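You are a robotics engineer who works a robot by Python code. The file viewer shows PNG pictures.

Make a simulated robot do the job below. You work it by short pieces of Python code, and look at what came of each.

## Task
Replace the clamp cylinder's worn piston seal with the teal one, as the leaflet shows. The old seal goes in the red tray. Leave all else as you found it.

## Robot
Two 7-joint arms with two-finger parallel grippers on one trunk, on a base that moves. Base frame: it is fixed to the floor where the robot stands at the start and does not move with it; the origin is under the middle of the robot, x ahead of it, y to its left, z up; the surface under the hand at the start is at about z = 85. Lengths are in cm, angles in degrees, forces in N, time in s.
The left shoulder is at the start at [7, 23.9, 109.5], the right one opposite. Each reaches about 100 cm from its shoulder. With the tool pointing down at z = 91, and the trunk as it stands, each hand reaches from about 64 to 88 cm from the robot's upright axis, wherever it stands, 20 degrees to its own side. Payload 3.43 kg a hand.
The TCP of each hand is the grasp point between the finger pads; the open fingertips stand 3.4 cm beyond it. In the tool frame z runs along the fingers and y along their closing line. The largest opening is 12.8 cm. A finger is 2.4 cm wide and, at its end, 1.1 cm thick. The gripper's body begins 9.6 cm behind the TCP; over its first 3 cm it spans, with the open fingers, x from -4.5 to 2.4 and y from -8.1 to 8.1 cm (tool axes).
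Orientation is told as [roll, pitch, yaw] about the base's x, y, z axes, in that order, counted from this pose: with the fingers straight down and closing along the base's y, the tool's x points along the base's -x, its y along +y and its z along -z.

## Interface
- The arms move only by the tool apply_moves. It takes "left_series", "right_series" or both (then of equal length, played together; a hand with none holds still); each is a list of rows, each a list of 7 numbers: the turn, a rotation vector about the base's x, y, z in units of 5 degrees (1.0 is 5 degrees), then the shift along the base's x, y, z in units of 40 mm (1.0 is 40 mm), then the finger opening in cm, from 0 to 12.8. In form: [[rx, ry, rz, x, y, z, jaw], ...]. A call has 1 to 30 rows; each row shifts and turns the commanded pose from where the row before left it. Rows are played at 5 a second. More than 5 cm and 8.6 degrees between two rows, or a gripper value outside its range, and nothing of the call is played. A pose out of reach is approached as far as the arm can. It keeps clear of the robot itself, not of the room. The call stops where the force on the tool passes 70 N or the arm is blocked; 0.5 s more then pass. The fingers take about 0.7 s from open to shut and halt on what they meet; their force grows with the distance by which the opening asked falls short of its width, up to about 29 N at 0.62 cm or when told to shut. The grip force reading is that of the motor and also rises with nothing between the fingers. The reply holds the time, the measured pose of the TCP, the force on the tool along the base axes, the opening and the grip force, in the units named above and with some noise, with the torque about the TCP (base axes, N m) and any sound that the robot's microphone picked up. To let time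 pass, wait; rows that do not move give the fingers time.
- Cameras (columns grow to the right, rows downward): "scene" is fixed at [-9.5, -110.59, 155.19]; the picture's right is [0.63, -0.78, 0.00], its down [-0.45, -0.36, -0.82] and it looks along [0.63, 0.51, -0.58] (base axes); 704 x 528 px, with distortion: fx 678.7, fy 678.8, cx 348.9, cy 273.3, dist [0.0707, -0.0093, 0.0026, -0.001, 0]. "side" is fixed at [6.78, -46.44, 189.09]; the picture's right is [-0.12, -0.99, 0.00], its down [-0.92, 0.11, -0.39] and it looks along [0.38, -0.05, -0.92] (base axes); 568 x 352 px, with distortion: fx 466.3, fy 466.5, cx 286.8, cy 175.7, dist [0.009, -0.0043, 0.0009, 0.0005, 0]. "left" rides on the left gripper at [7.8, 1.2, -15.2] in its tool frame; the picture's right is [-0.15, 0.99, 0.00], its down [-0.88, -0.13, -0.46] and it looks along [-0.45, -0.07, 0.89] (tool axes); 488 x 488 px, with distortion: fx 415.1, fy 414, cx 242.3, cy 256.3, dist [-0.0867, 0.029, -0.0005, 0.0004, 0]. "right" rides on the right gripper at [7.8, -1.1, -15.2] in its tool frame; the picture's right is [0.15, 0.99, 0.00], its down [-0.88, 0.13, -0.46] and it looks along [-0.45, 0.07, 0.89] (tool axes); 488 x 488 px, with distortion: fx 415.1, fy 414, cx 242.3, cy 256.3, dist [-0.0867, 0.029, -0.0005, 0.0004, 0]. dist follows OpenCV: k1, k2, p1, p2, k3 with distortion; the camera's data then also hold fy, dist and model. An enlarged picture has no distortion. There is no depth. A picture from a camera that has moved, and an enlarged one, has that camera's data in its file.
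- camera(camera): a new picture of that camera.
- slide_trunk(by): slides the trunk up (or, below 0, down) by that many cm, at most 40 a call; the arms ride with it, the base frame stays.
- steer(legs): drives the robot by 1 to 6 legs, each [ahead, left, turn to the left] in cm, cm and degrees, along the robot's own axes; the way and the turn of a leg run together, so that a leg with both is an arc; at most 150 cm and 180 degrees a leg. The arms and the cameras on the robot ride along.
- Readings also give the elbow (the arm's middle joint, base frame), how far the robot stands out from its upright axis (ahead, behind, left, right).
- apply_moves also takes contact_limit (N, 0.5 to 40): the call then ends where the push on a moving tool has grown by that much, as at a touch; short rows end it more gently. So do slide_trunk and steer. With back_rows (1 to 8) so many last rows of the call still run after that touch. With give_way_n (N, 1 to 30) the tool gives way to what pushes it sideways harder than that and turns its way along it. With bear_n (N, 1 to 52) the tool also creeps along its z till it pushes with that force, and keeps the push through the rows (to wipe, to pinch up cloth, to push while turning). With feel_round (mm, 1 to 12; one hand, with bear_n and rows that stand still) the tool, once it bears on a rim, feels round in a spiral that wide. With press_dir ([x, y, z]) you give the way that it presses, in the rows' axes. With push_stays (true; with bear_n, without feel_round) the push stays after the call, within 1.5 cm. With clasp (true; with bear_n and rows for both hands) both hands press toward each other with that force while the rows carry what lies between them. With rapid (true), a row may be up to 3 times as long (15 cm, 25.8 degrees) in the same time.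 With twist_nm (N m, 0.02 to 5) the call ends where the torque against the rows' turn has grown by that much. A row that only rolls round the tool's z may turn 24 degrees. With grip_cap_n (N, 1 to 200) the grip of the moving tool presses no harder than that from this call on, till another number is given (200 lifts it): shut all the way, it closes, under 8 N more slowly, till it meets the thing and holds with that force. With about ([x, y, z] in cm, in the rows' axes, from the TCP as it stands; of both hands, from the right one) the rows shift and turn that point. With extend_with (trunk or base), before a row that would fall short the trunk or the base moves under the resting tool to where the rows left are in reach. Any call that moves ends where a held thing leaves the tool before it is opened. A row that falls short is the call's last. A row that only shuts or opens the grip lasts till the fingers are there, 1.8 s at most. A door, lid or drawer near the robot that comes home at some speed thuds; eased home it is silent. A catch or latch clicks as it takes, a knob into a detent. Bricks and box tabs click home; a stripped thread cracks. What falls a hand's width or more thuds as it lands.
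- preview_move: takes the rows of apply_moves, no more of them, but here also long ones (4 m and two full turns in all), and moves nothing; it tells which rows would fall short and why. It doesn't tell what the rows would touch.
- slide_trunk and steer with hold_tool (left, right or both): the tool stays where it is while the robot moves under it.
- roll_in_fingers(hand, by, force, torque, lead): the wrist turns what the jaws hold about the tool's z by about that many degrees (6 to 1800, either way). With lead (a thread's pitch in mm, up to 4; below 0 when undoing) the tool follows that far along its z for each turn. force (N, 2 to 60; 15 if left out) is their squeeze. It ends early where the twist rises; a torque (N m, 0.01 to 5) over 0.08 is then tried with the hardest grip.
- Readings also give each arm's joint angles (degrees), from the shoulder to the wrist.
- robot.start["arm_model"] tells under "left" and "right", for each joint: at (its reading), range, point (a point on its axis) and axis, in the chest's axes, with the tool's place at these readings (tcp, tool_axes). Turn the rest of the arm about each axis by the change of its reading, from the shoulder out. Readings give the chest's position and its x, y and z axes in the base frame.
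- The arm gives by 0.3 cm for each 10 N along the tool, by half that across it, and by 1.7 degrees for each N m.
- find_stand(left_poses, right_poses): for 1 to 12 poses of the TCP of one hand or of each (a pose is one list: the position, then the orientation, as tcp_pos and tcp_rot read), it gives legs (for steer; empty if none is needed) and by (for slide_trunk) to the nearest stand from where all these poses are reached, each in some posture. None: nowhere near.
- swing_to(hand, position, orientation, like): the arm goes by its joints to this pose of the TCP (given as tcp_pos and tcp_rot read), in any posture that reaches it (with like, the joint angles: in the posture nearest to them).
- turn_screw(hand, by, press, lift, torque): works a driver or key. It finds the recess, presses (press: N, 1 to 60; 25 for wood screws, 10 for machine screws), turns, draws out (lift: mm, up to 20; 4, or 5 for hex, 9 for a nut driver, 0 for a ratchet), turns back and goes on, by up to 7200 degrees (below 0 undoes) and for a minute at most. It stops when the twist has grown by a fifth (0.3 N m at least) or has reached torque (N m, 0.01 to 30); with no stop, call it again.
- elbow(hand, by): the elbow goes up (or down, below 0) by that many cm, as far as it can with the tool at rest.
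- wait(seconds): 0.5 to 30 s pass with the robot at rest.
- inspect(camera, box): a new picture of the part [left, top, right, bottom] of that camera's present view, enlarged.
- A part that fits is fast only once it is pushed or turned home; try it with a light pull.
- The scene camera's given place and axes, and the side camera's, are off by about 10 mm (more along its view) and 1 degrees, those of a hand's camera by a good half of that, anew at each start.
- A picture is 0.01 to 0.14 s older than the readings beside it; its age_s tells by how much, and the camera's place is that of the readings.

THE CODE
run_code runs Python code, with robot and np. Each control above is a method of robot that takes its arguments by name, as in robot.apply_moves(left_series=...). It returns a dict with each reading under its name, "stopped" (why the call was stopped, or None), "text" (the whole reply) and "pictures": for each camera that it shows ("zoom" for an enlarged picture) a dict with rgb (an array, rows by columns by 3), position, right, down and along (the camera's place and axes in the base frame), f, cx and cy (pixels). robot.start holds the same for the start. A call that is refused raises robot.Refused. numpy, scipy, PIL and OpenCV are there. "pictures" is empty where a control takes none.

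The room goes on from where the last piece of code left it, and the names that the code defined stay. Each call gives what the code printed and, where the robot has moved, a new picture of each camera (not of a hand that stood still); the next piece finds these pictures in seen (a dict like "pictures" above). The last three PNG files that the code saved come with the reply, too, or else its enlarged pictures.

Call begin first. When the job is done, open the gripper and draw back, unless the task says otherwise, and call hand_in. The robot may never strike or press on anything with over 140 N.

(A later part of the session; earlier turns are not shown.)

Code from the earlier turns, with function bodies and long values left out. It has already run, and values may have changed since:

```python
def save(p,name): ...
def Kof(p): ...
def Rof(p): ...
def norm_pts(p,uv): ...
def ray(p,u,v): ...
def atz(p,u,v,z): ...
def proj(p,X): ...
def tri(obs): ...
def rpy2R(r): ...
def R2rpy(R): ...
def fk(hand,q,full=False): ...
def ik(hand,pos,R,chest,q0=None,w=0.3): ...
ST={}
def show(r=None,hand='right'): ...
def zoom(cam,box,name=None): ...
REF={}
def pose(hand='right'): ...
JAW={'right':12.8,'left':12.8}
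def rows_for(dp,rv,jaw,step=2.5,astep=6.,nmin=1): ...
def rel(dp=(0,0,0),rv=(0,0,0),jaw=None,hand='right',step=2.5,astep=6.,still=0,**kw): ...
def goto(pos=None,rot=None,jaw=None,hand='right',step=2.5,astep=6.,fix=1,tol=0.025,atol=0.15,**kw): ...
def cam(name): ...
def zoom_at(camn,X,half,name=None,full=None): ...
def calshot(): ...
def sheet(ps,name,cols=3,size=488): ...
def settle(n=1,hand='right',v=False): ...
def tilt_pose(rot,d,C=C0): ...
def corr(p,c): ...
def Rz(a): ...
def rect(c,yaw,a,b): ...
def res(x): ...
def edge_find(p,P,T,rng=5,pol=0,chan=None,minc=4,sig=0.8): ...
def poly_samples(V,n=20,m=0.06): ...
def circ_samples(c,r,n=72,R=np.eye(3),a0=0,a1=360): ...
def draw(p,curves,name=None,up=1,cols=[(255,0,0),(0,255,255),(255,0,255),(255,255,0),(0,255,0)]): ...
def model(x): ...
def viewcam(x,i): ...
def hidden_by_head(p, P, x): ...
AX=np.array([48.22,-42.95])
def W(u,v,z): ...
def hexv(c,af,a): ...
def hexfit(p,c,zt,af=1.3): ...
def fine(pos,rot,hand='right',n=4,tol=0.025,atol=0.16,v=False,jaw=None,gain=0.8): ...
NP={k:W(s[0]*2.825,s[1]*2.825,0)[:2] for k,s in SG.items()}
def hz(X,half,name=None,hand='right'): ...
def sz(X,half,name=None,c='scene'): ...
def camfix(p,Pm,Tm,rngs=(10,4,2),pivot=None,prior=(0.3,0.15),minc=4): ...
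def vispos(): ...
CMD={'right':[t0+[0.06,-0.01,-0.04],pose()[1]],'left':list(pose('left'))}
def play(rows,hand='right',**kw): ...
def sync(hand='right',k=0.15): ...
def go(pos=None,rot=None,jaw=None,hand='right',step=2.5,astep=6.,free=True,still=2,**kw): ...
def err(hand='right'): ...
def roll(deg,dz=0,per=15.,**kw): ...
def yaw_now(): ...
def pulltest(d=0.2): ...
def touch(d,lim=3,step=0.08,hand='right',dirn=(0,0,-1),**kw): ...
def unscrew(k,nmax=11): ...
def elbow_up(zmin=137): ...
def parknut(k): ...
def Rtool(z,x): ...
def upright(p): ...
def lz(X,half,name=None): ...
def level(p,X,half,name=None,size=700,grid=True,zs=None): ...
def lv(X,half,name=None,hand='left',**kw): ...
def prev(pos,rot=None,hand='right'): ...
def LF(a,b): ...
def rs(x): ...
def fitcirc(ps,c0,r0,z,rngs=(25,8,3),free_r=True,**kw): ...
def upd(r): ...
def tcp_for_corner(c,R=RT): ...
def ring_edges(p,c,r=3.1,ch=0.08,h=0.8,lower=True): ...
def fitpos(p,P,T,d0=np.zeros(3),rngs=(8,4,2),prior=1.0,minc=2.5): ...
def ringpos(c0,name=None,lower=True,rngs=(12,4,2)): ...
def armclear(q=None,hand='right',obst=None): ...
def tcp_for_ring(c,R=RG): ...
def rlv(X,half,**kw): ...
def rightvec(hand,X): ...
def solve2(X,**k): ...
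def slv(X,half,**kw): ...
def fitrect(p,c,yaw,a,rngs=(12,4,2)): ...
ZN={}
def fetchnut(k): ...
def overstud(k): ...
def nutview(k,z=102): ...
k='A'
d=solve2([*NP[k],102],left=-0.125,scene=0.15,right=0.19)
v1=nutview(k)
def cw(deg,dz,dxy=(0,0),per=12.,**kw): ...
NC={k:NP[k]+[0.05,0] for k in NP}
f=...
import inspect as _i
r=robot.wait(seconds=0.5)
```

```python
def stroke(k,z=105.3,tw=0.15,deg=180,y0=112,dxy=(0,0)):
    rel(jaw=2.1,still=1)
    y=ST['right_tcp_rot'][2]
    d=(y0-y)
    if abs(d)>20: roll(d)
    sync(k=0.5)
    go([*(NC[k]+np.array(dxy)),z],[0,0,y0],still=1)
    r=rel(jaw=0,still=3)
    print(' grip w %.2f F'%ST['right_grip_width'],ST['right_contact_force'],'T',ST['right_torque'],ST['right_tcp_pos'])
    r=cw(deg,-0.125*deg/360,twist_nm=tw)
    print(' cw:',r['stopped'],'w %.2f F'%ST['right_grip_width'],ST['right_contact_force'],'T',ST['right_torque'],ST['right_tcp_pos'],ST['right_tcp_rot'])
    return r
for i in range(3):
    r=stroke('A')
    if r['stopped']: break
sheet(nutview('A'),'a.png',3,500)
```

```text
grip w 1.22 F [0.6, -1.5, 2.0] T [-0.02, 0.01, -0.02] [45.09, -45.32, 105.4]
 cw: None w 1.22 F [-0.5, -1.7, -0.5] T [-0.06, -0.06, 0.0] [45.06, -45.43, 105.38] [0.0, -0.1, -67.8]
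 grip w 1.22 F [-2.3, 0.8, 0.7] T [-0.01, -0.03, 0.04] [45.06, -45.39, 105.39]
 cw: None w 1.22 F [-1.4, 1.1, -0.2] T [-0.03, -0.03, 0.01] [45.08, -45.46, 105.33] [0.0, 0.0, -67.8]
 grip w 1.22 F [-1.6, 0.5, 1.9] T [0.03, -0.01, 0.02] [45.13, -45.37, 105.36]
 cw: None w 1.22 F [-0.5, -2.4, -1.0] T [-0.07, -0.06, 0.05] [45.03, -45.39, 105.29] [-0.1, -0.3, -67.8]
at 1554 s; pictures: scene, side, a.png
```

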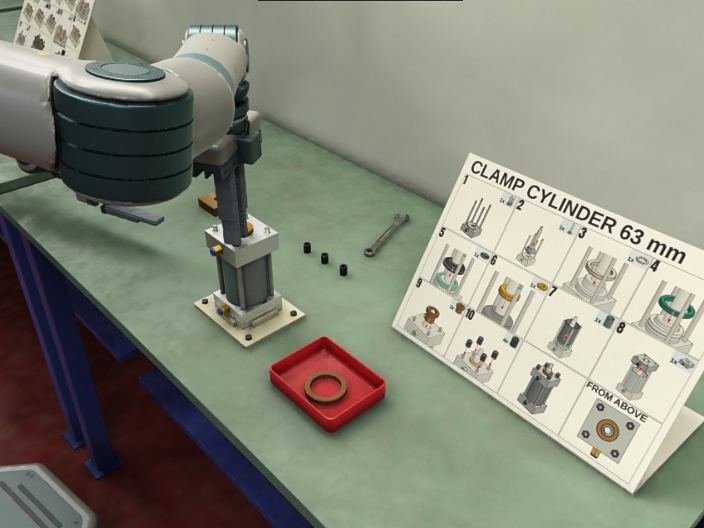

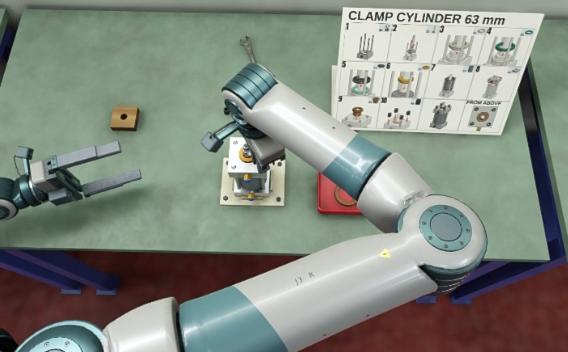

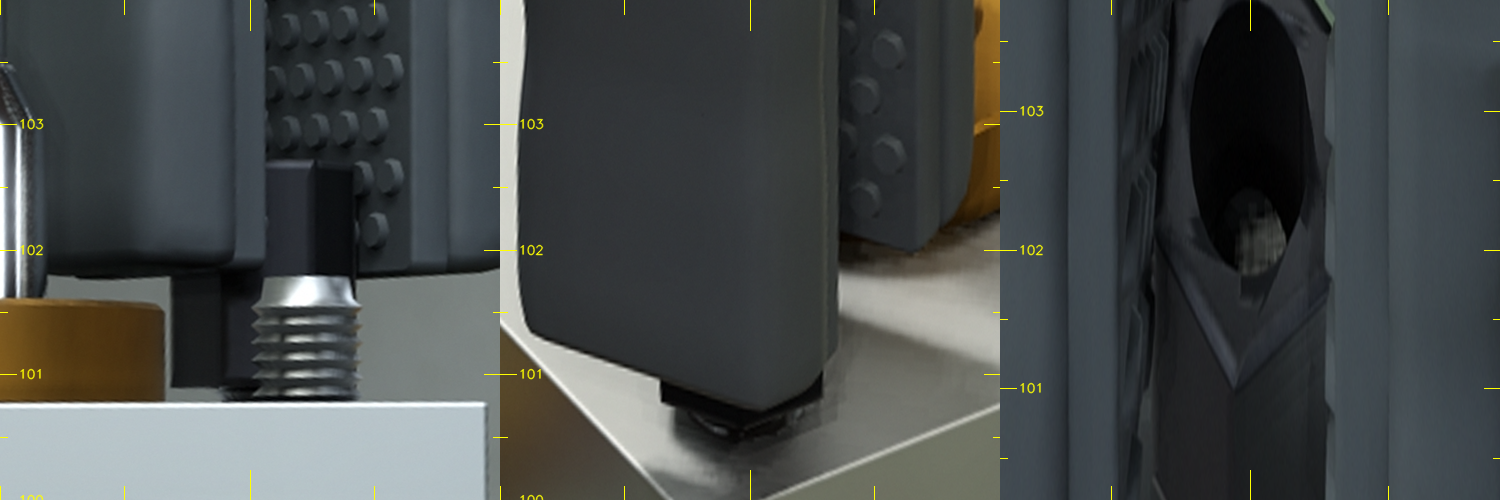

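```python
def stroke(k,z=105.3,tw=0.15,deg=180,y0=112,dxy=(0,0),per=12.):
    rel(jaw=2.1,still=1)
    y=ST['right_tcp_rot'][2]
    d=(y0-y)
    if abs(d)>20: roll(d)
    sync(k=0.5)
    go([*(NC[k]+np.array(dxy)),z],[0,0,y0],still=1)
    r=rel(jaw=0,still=3)
    print(' grip w %.2f F'%ST['right_grip_width'],ST['right_contact_force'],'T',ST['right_torque'],ST['right_tcp_pos'])
    r=cw(deg,-0.125*deg/360,per=per,twist_nm=tw)
    print(' cw:',r['stopped'],'w %.2f F'%ST['right_grip_width'],ST['right_contact_force'],'T',ST['right_torque'],ST['right_tcp_pos'],ST['right_tcp_rot'])
    return r
for i in range(2):
    r=stroke('A',per=7.5,z=105.2)
    if r['stopped']: break
print(r['text'])
sheet(nutview('A'),'a.png',3,500)
```

```text
grip w 1.24 F [0.7, -2.0, -1.0] T [-0.01, -0.03, 0.02] [45.06, -45.36, 105.11]
 cw: None w 1.24 F [0.5, -0.8, -0.7] T [-0.06, -0.04, 0.03] [45.11, -45.27, 105.15] [-0.1, -0.1, -68.0]
 grip w 1.22 F [0.0, -1.6, 0.6] T [0.03, -0.04, -0.03] [45.17, -45.42, 105.23]
 cw: None w 1.22 F [-0.1, 2.4, -0.4] T [-0.03, -0.04, 0.04] [45.21, -45.36, 105.18] [0.1, 0.3, -68.0]
time_s: 1577.0
left_tcp_pos: [49.88, -14.76, 98.99]
left_tcp_rot: [90.2, -0.3, -168.0]
left_contact_force: [0.7, -0.3, -0.5]
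left_mean force: [0.28, 0.0, -0.26]
left_torque: [0.0, -0.01, -0.01]
left_grip_width: 12.79
left_finger_force: 0.0
left_joint angles: [57.3, 24.2, -107.3, 98.8, -104.7, -24.2, 69.3]
left_elbow: [40.21, 38.63, 113.4]
right_tcp_pos: [45.21, -45.36, 105.18]
right_tcp_rot: [0.1, 0.3, -68.0]
right_contact_force: [-0.1, 2.4, -0.4]
right_mean force: [0.34, 2.83, 0.03]
right_torque: [-0.03, -0.04, 0.04]
right_grip_width: 1.22
right_finger_force: 20.8
right_joint angles: [72.8, 79.1, -82.9, 121.3, 82.3, -83.2, 110.5]
right_elbow: [17.94, -65.4, 133.07]
right joints allow a turn about the tool's z of: [60.0, -280.0]
trunk travel left (down, up): [-83.9, 10.1]
robot x, y, heading: [0.17, 0.03, -0.0]
stands out: [56.0, 29.9, 46.1, 73.1]
chest position: [0.47, -0.22, 136.27]
chest axes: [[1.0, 0.0001, -0.0035], [-0.0001, 1.0, 0.0013], [0.0035, -0.0013, 1.0]]
at 1577 s; pictures: scene, side, a.png
```

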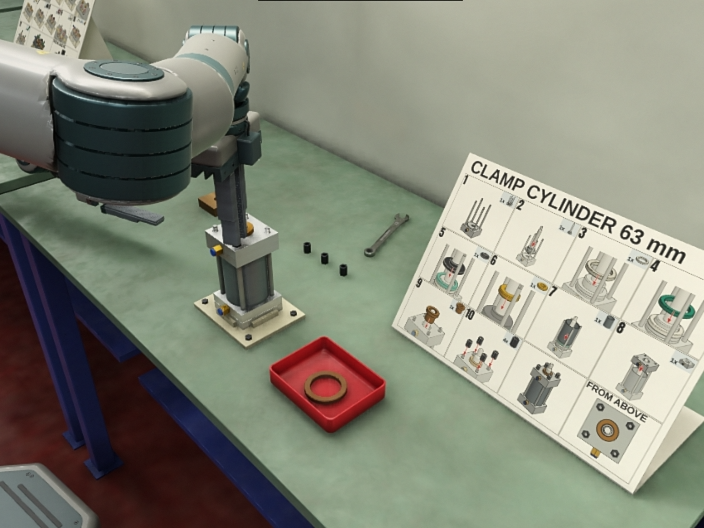

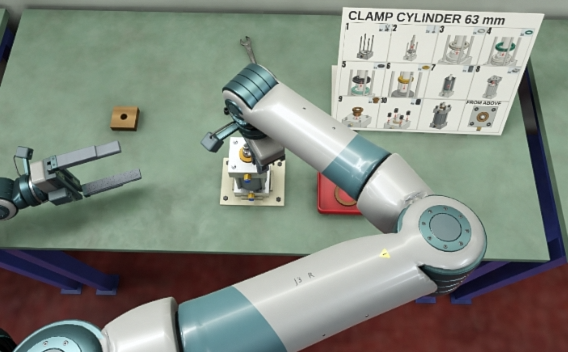

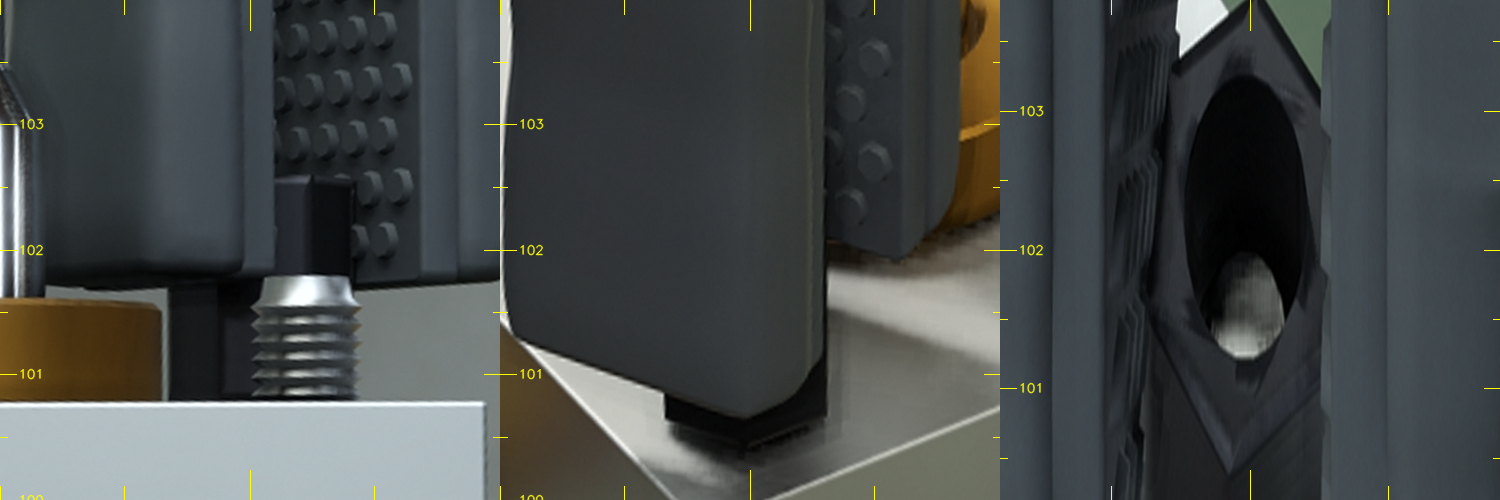

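```python
r=stroke('A',per=6.,z=105.25,deg=156)
print(r['text'])
sheet(nutview('A'),'a.png',3,500)
```

```text
grip w 1.23 F [1.6, -1.4, 1.5] T [-0.03, -0.06, -0.03] [45.08, -45.38, 105.32]
 cw: None w 1.23 F [1.1, -1.9, 0.1] T [-0.06, -0.05, 0.0] [45.08, -45.37, 105.27] [-0.1, 0.1, -44.1]
time_s: 1589.0
left_tcp_pos: [49.88, -14.79, 98.98]
left_tcp_rot: [90.2, -0.3, -168.0]
left_contact_force: [0.2, -0.5, 0.4]
left_mean force: [0.23, -0.01, -0.08]
left_torque: [-0.01, 0.03, 0.0]
left_grip_width: 12.79
left_finger_force: 0.2
left_joint angles: [57.4, 24.4, -106.9, 99.4, -104.2, -23.7, 68.8]
left_elbow: [40.39, 38.76, 113.3]
right_tcp_pos: [45.08, -45.37, 105.27]
right_tcp_rot: [-0.1, 0.1, -44.1]
right_contact_force: [1.1, -1.9, 0.1]
right_mean force: [0.41, -1.69, 0.11]
right_torque: [-0.06, -0.05, 0.0]
right_grip_width: 1.23
right_finger_force: 21.1
right_joint angles: [73.4, 79.1, -82.7, 121.5, 82.5, -84.0, 86.7]
right_elbow: [17.67, -65.16, 133.15]
right joints allow a turn about the tool's z of: [80.0, -250.0]
trunk travel left (down, up): [-84.4, 9.6]
robot x, y, heading: [0.17, 0.03, -0.0]
stands out: [56.0, 29.9, 46.1, 73.2]
chest position: [0.54, -0.24, 135.91]
chest axes: [[1.0, 0.0, -0.0034], [0.0, 1.0, 0.0019], [0.0034, -0.0019, 1.0]]
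at 1589 s; pictures: scene, right, side, a.png
```

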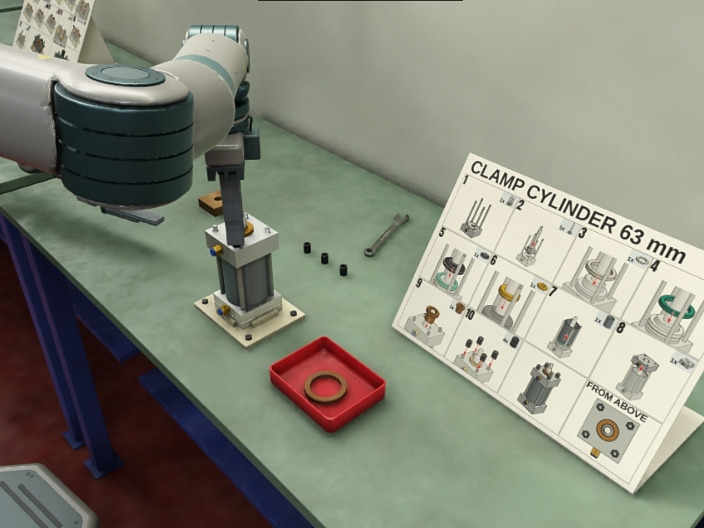

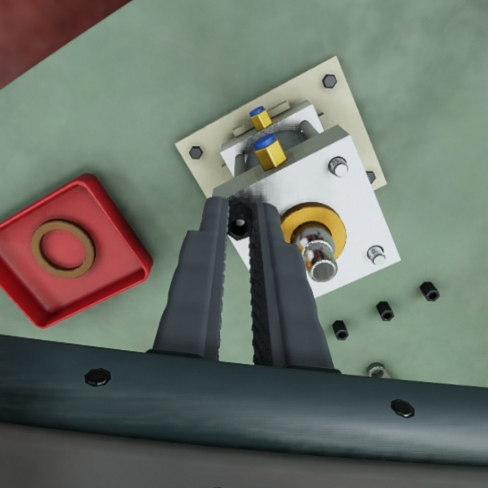

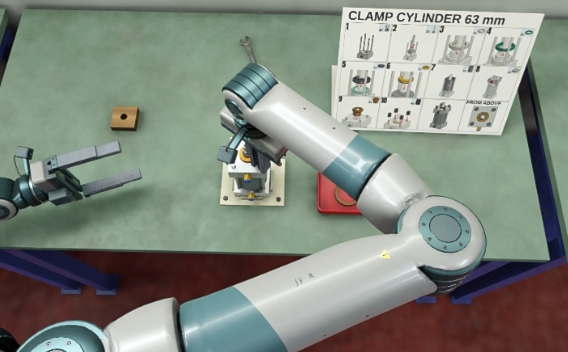

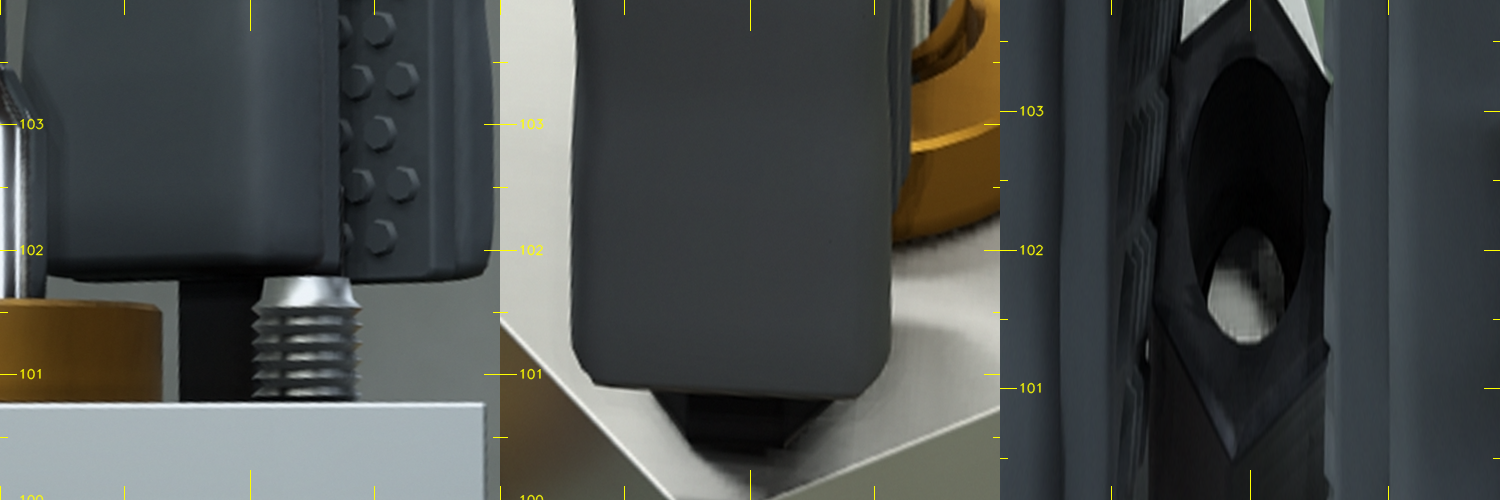

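```python
r=cw(24,-0.01,per=6,twist_nm=0.15); print(r['stopped'],ST['right_torque'],ST['right_tcp_rot'])
if not r['stopped']:
    r=stroke('A',per=6.7,z=105.25,deg=180)
print(r['text'])
sheet(nutview('A'),'a.png',3,500)
```

```text
None [-0.02, 0.01, 0.04] [-0.1, 0.2, -68.3]
 grip w 1.25 F [3.4, 0.0, 2.1] T [0.01, -0.03, 0.0] [44.88, -45.24, 105.33]
 cw: None w 1.26 F [2.2, -3.0, -0.5] T [-0.08, 0.04, 0.03] [45.2, -45.43, 105.13] [-0.1, -0.2, -68.2]
time_s: 1604.8
left_tcp_pos: [49.9, -14.8, 98.98]
left_tcp_rot: [90.2, -0.3, -168.0]
left_contact_force: [0.5, -0.3, -0.8]
left_mean force: [-0.22, 0.23, 0.08]
left_torque: [0.0, 0.0, 0.0]
left_grip_width: 12.79
left_finger_force: 0.1
left_joint angles: [57.4, 24.6, -106.6, 99.8, -103.9, -23.4, 68.5]
left_elbow: [40.14, 38.98, 113.19]
right_tcp_pos: [45.2, -45.43, 105.13]
right_tcp_rot: [-0.1, -0.2, -68.2]
right_contact_force: [2.2, -3.0, -0.5]
right_mean force: [2.3, -2.67, -0.03]
right_torque: [-0.08, 0.04, 0.03]
right_grip_width: 1.26
right_finger_force: 21.9
right_joint angles: [73.9, 79.2, -83.1, 121.7, 82.5, -84.1, 110.9]
right_elbow: [17.77, -65.17, 132.98]
right joints allow a turn about the tool's z of: [60.0, -280.0]
trunk travel left (down, up): [-83.9, 10.1]
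robot x, y, heading: [0.17, 0.03, -0.0]
stands out: [56.1, 29.9, 46.2, 73.2]
chest position: [0.5, -0.34, 135.67]
chest axes: [[1.0, 0.0, -0.0038], [0.0, 1.0, 0.002], [0.0038, -0.002, 1.0]]
at 1605 s; pictures: scene, right, side, a.png
```

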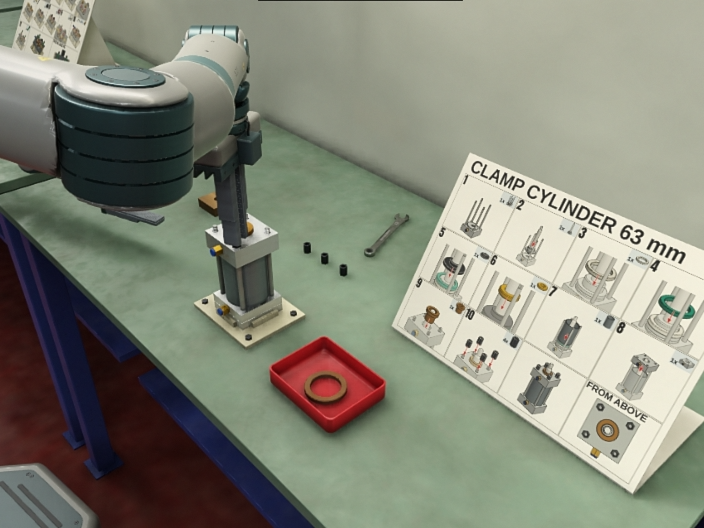

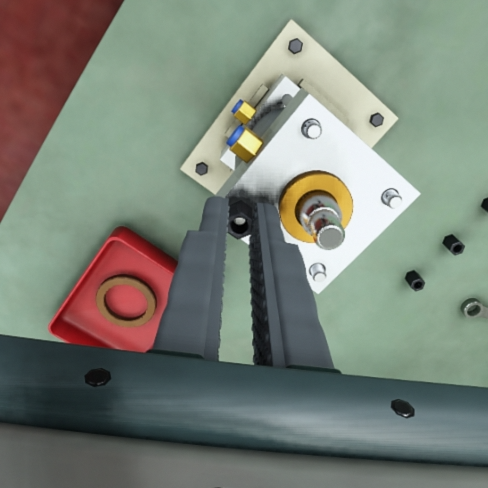

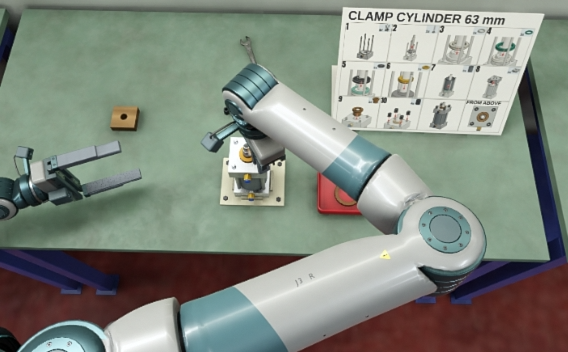

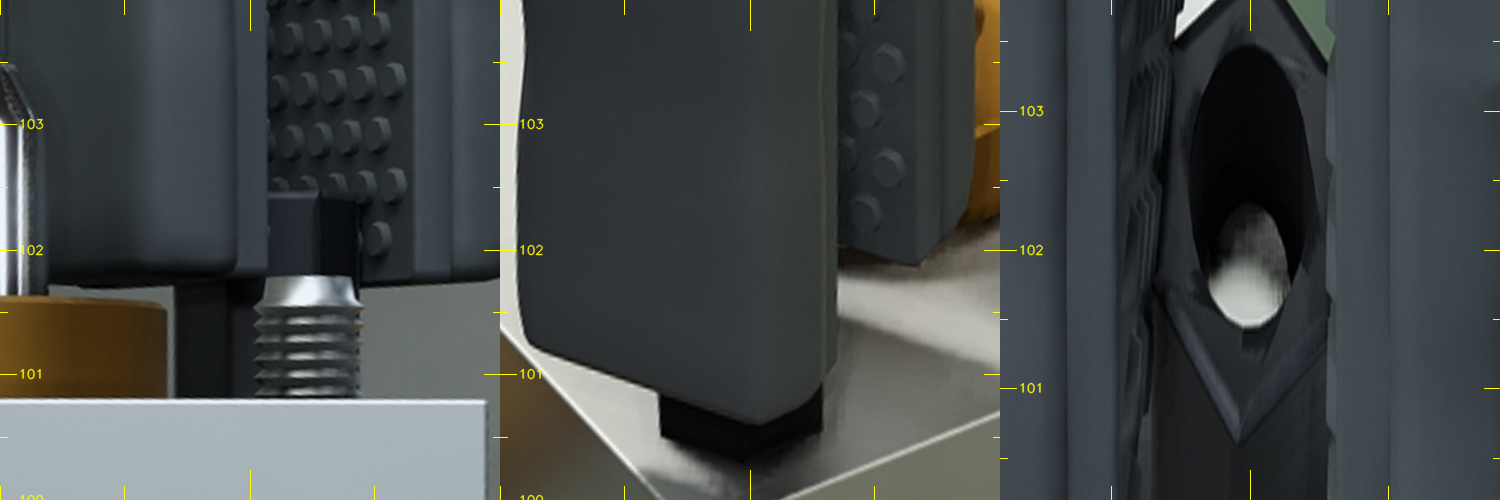

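```python
r=stroke('A',per=6.7,z=105.25,deg=180)
print(r['text'])
sheet(nutview('A'),'a.png',3,500)
```

```text
grip w 1.22 F [-2.6, 0.2, 0.8] T [0.09, 0.12, 0.02] [45.08, -45.3, 105.3]
STOPPED: stopped in row 8 (right hand): the torque grew by the amount asked; the commanded pose is now the measured one
 cw: stopped in row 8 (right hand): the torque grew by the amount asked; the commanded pose is now the measured one w 1.22 F [-0.7, 2.1, 1.1] T [0.05, 0.01, -0.08] [45.09, -45.42, 105.26] [-0.1, -0.2, 72.8]
time_s: 1614.9
left_tcp_pos: [49.85, -14.78, 99.0]
left_tcp_rot: [90.2, -0.3, -168.0]
left_contact_force: [0.8, -0.5, 0.5]
left_torque: [0.03, 0.01, -0.02]
left_grip_width: 12.79
left_finger_force: 0.1
left_joint angles: [57.4, 24.2, -107.2, 99.0, -104.4, -24.0, 69.1]
left_elbow: [40.86, 38.78, 113.61]
right_tcp_pos: [45.09, -45.42, 105.26]
right_tcp_rot: [-0.1, -0.2, 72.8]
right_contact_force: [-0.7, 2.1, 1.1]
right_torque: [0.05, 0.01, -0.08]
right_grip_width: 1.22
right_finger_force: 21.8
right_joint angles: [71.0, 79.2, -80.5, 121.5, 82.1, -83.7, -30.4]
right_elbow: [17.91, -65.45, 133.05]
right joints allow a turn about the tool's z of: [200.0, -140.0]
trunk travel left (down, up): [-84.2, 9.8]
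robot x, y, heading: [0.17, 0.03, -0.0]
stands out: [56.0, 29.9, 46.1, 73.1]
chest position: [0.41, -0.24, 136.15]
chest axes: [[1.0, -0.0001, -0.0031], [0.0001, 1.0, 0.0013], [0.0031, -0.0013, 1.0]]
stopped in row 8 (right hand): the torque grew by the amount asked; the commanded pose is now the measured one
at 1615 s; pictures: scene, right, side, a.png
```

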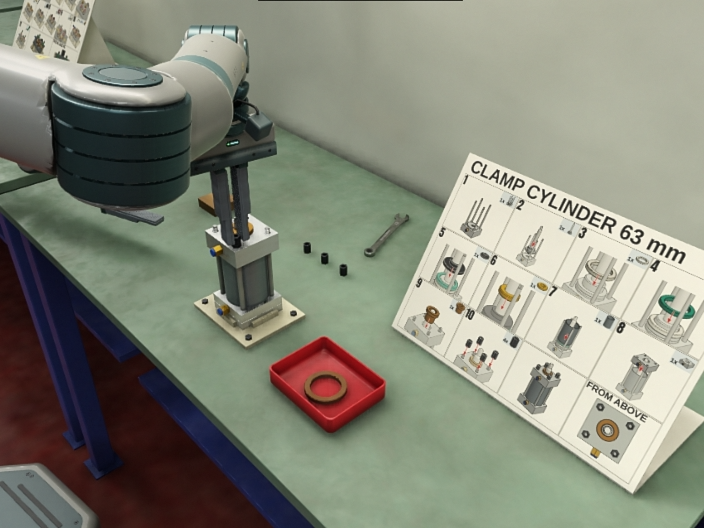

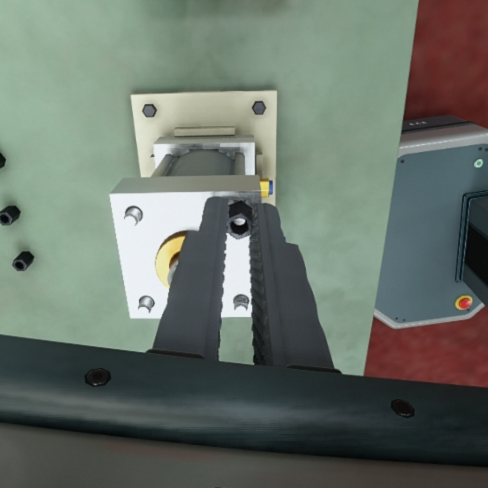

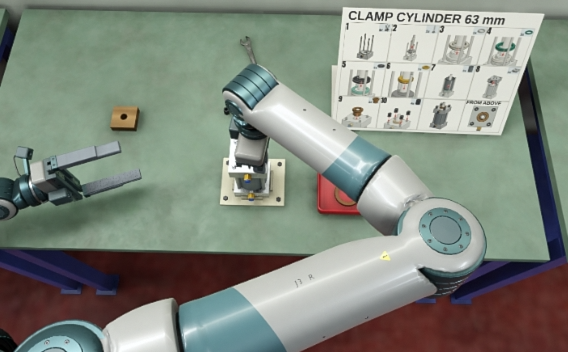

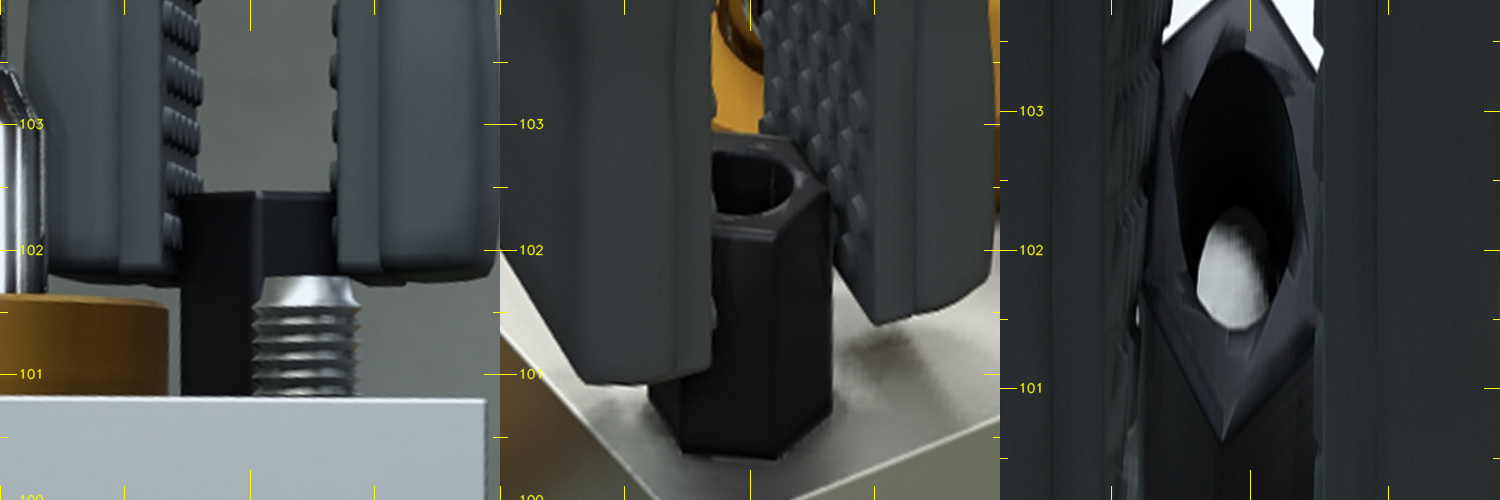

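```python
a=lv([*AX,101],5)
print(type(REF['lv_top']),type(a))
sheet([REF['lv_top'],a],'a.png',2,800)
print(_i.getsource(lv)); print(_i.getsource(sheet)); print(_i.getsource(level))
```

```text
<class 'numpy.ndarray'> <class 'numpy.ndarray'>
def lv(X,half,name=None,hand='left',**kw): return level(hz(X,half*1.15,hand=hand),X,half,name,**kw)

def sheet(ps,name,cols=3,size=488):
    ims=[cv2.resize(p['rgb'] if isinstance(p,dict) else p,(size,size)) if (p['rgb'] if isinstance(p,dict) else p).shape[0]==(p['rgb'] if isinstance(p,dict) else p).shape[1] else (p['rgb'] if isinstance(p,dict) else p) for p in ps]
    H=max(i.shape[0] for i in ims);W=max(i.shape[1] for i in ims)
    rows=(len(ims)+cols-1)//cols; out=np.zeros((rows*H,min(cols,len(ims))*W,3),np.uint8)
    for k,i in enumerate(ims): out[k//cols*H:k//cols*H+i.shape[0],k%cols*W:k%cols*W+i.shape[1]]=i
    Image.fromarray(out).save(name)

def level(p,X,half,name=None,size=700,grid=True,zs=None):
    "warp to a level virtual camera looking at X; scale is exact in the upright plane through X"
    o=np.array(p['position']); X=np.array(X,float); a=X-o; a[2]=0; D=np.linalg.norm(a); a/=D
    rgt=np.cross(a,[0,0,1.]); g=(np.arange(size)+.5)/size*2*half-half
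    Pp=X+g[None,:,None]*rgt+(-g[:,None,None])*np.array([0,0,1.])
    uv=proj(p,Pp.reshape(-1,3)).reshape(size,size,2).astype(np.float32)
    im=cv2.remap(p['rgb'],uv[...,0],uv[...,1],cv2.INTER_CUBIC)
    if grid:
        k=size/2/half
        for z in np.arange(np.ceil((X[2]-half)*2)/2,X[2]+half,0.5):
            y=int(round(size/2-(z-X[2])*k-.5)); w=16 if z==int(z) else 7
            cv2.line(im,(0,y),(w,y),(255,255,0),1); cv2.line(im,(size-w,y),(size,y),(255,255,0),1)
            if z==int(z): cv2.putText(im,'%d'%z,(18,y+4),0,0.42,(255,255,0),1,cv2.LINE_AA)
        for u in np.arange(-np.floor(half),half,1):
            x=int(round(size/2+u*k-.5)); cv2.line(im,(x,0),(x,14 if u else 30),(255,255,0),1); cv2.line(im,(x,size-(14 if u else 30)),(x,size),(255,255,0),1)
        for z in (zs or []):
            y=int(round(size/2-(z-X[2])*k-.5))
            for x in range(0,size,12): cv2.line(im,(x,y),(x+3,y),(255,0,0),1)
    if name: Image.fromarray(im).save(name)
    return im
at 1615 s; pictures: a.png
```

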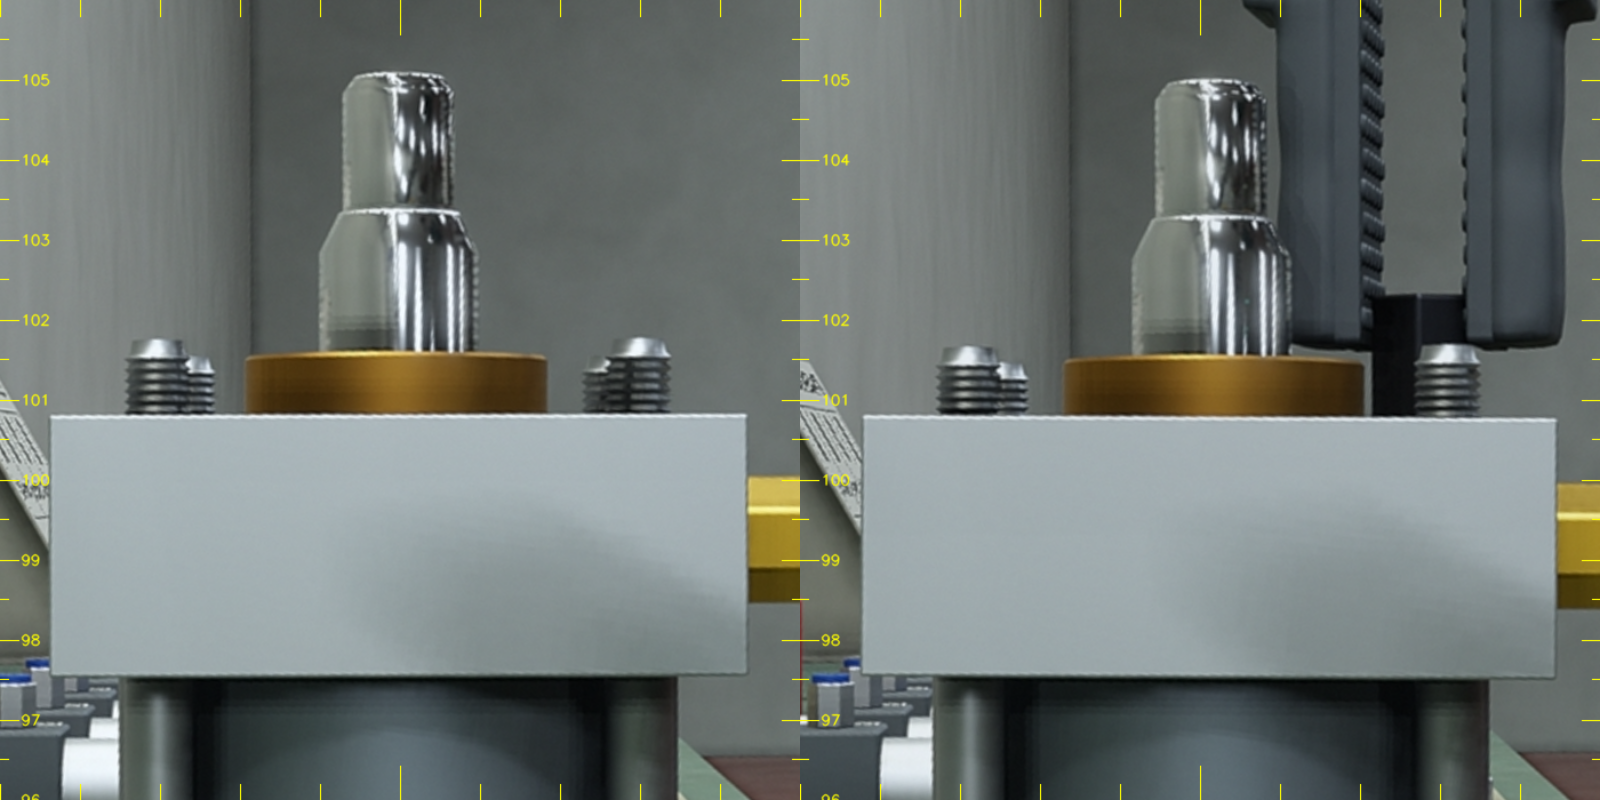

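```python
r=roll(69.2,dz=0.02,per=7); print(ST['right_tcp_rot'],ST['right_torque'],ST['right_contact_force'])
a=lv([*AX,101],5)
sheet([REF['lv_top'],a],'a.png',2,800)
```

```text
[-0.2, -0.3, 142.6] [-0.02, 0.0, -0.01] [1.2, -2.7, -0.1]
at 1618 s; pictures: scene, right, side, a.png
```

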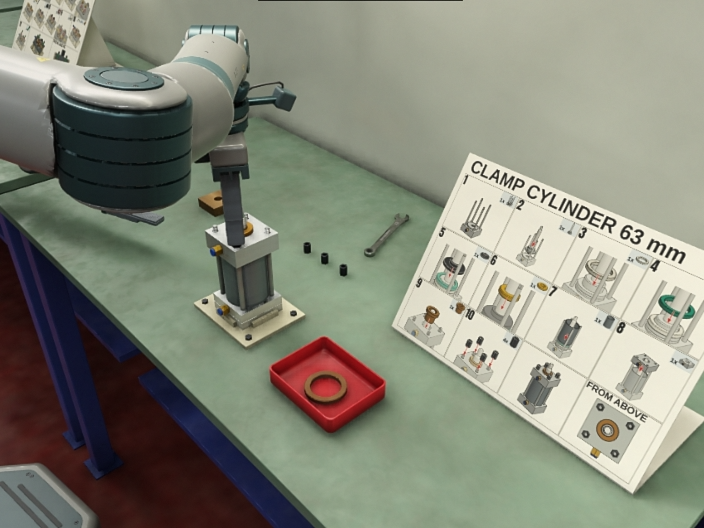

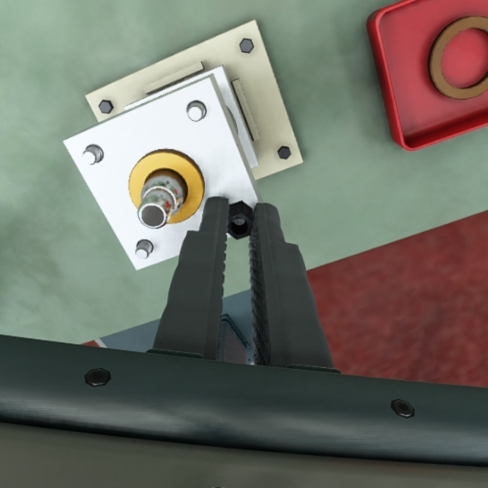

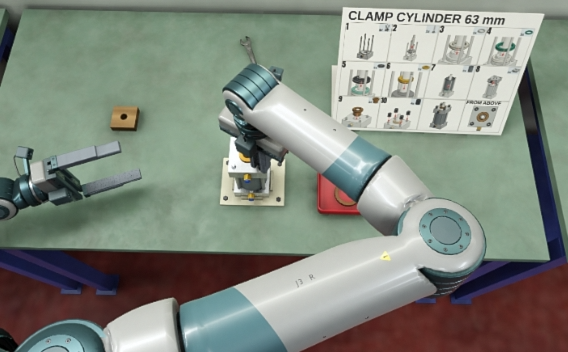

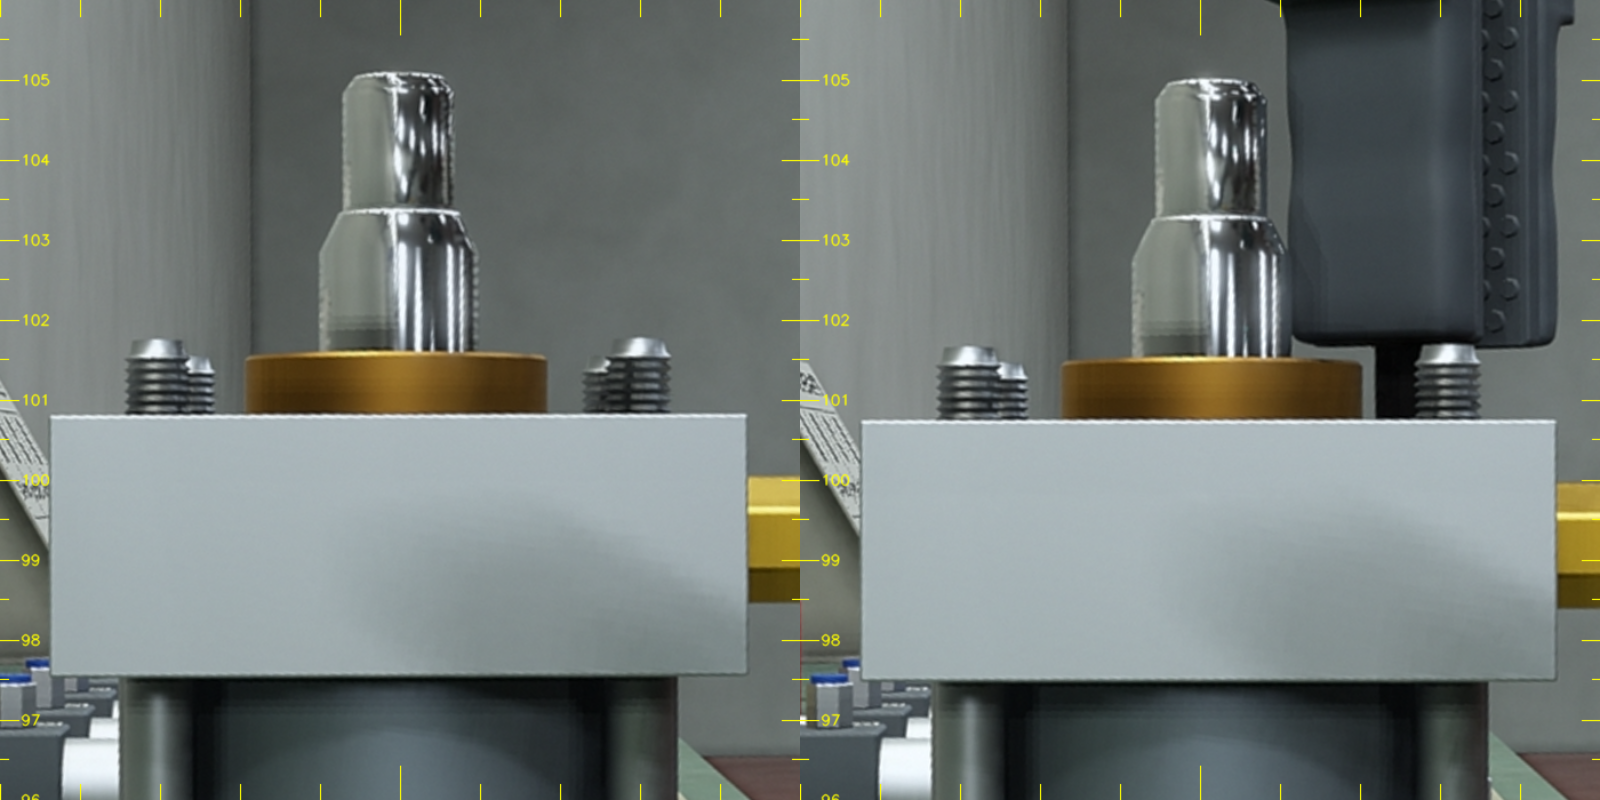

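```python
r=roll(29.6,dz=0.01,per=7); print(ST['right_tcp_rot'],ST['right_torque'],ST['right_contact_force'])
rel(jaw=2.1,still=2)
go([None,None,109]); go([None,None,113],[0,0,60],astep=8); 
a=lv([*AX,101],5)
sheet([REF['lv_top'],a],'a.png',2,800)
show(); print(armclear(obst=[np.r_[AX,105.1]]))
```

```text
[-0.1, -0.4, 172.3] [-0.04, -0.08, -0.02] [0.7, -2.6, 1.7]
r t 1625.2 pos [45.03, -45.32, 113.04] rot [-0.1, -0.4, 60.8] F [-0.6, -0.7, -0.8] T [0.0, -0.02, -0.01] w 2.13 gf 0.0 stop None []
27.3
at 1625 s; pictures: scene, right, side, a.png
```

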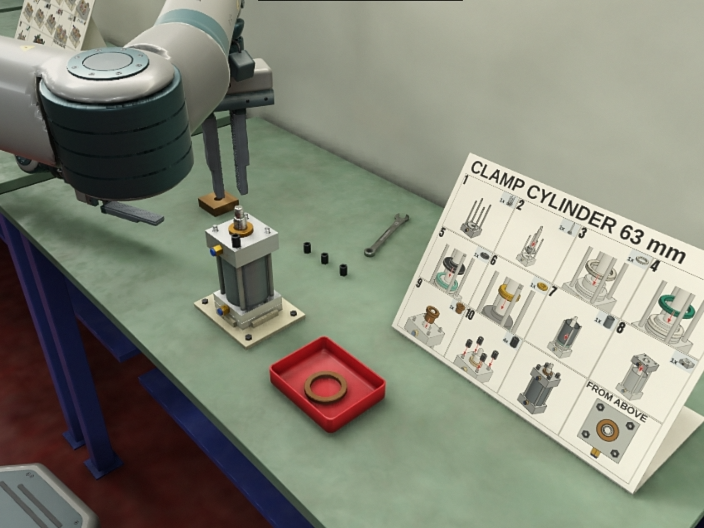

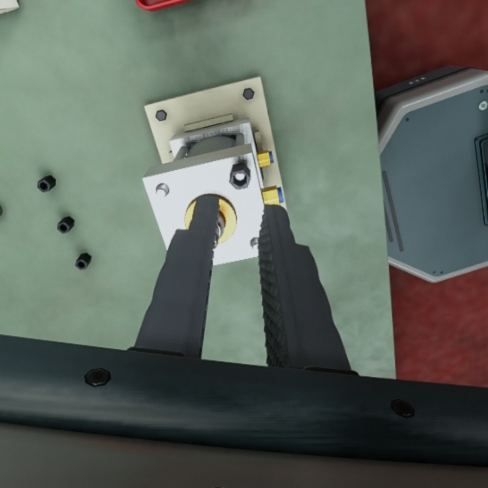

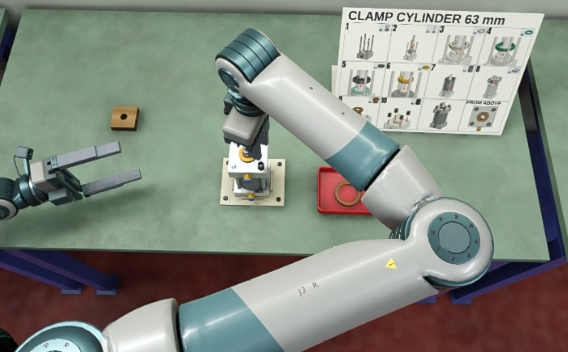

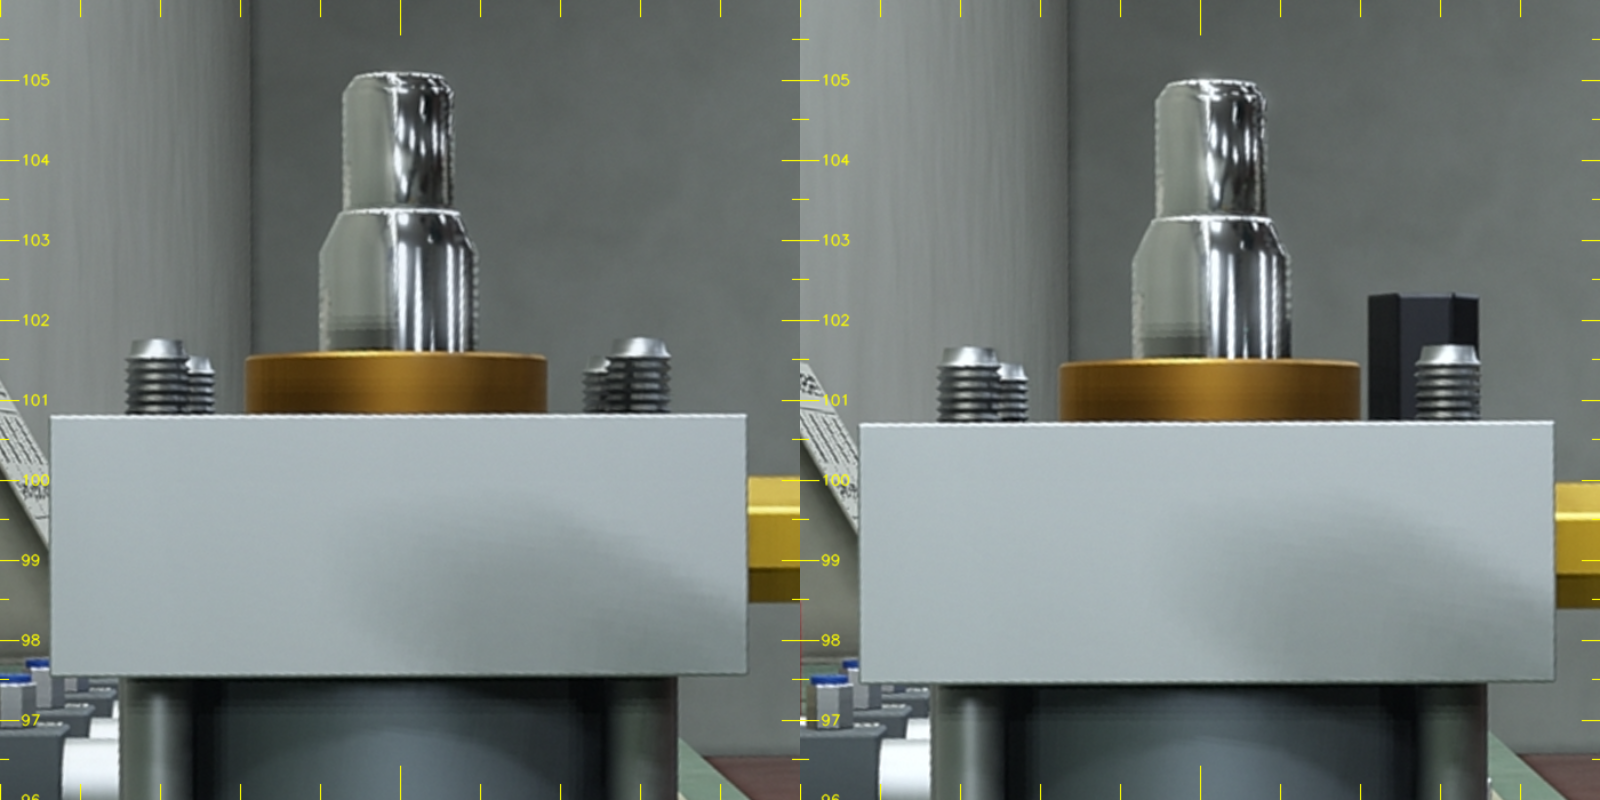

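```python
im,ok=fetchnut('D'); print(ok,ZN)
if ok:
    overstud('D')
    sheet([im]+nutview('D'),'a.png',4,500)
else: sheet([im],'a.png',1,600)
```

```text
nut offset [ 0.08 -0.06] clear 11.0
r t 1645.2 pos [68.05, -37.93, 89.47] rot [-0.4, 0.0, -7.7] F [-0.4, -0.4, 1.9] T [0.02, 0.03, -0.03] w 1.22 gf 20.2 stop None []
True {'A': 4.459999999999994, 'D': 4.469999999999999}
   cmd [ 50.63 -46.14 106.47] [  0.05  -0.12 112.05] err [-0.06 -0.06  0.01] [0.15 0.12 0.05]
at 1656 s; pictures: scene, right, side, a.png
```

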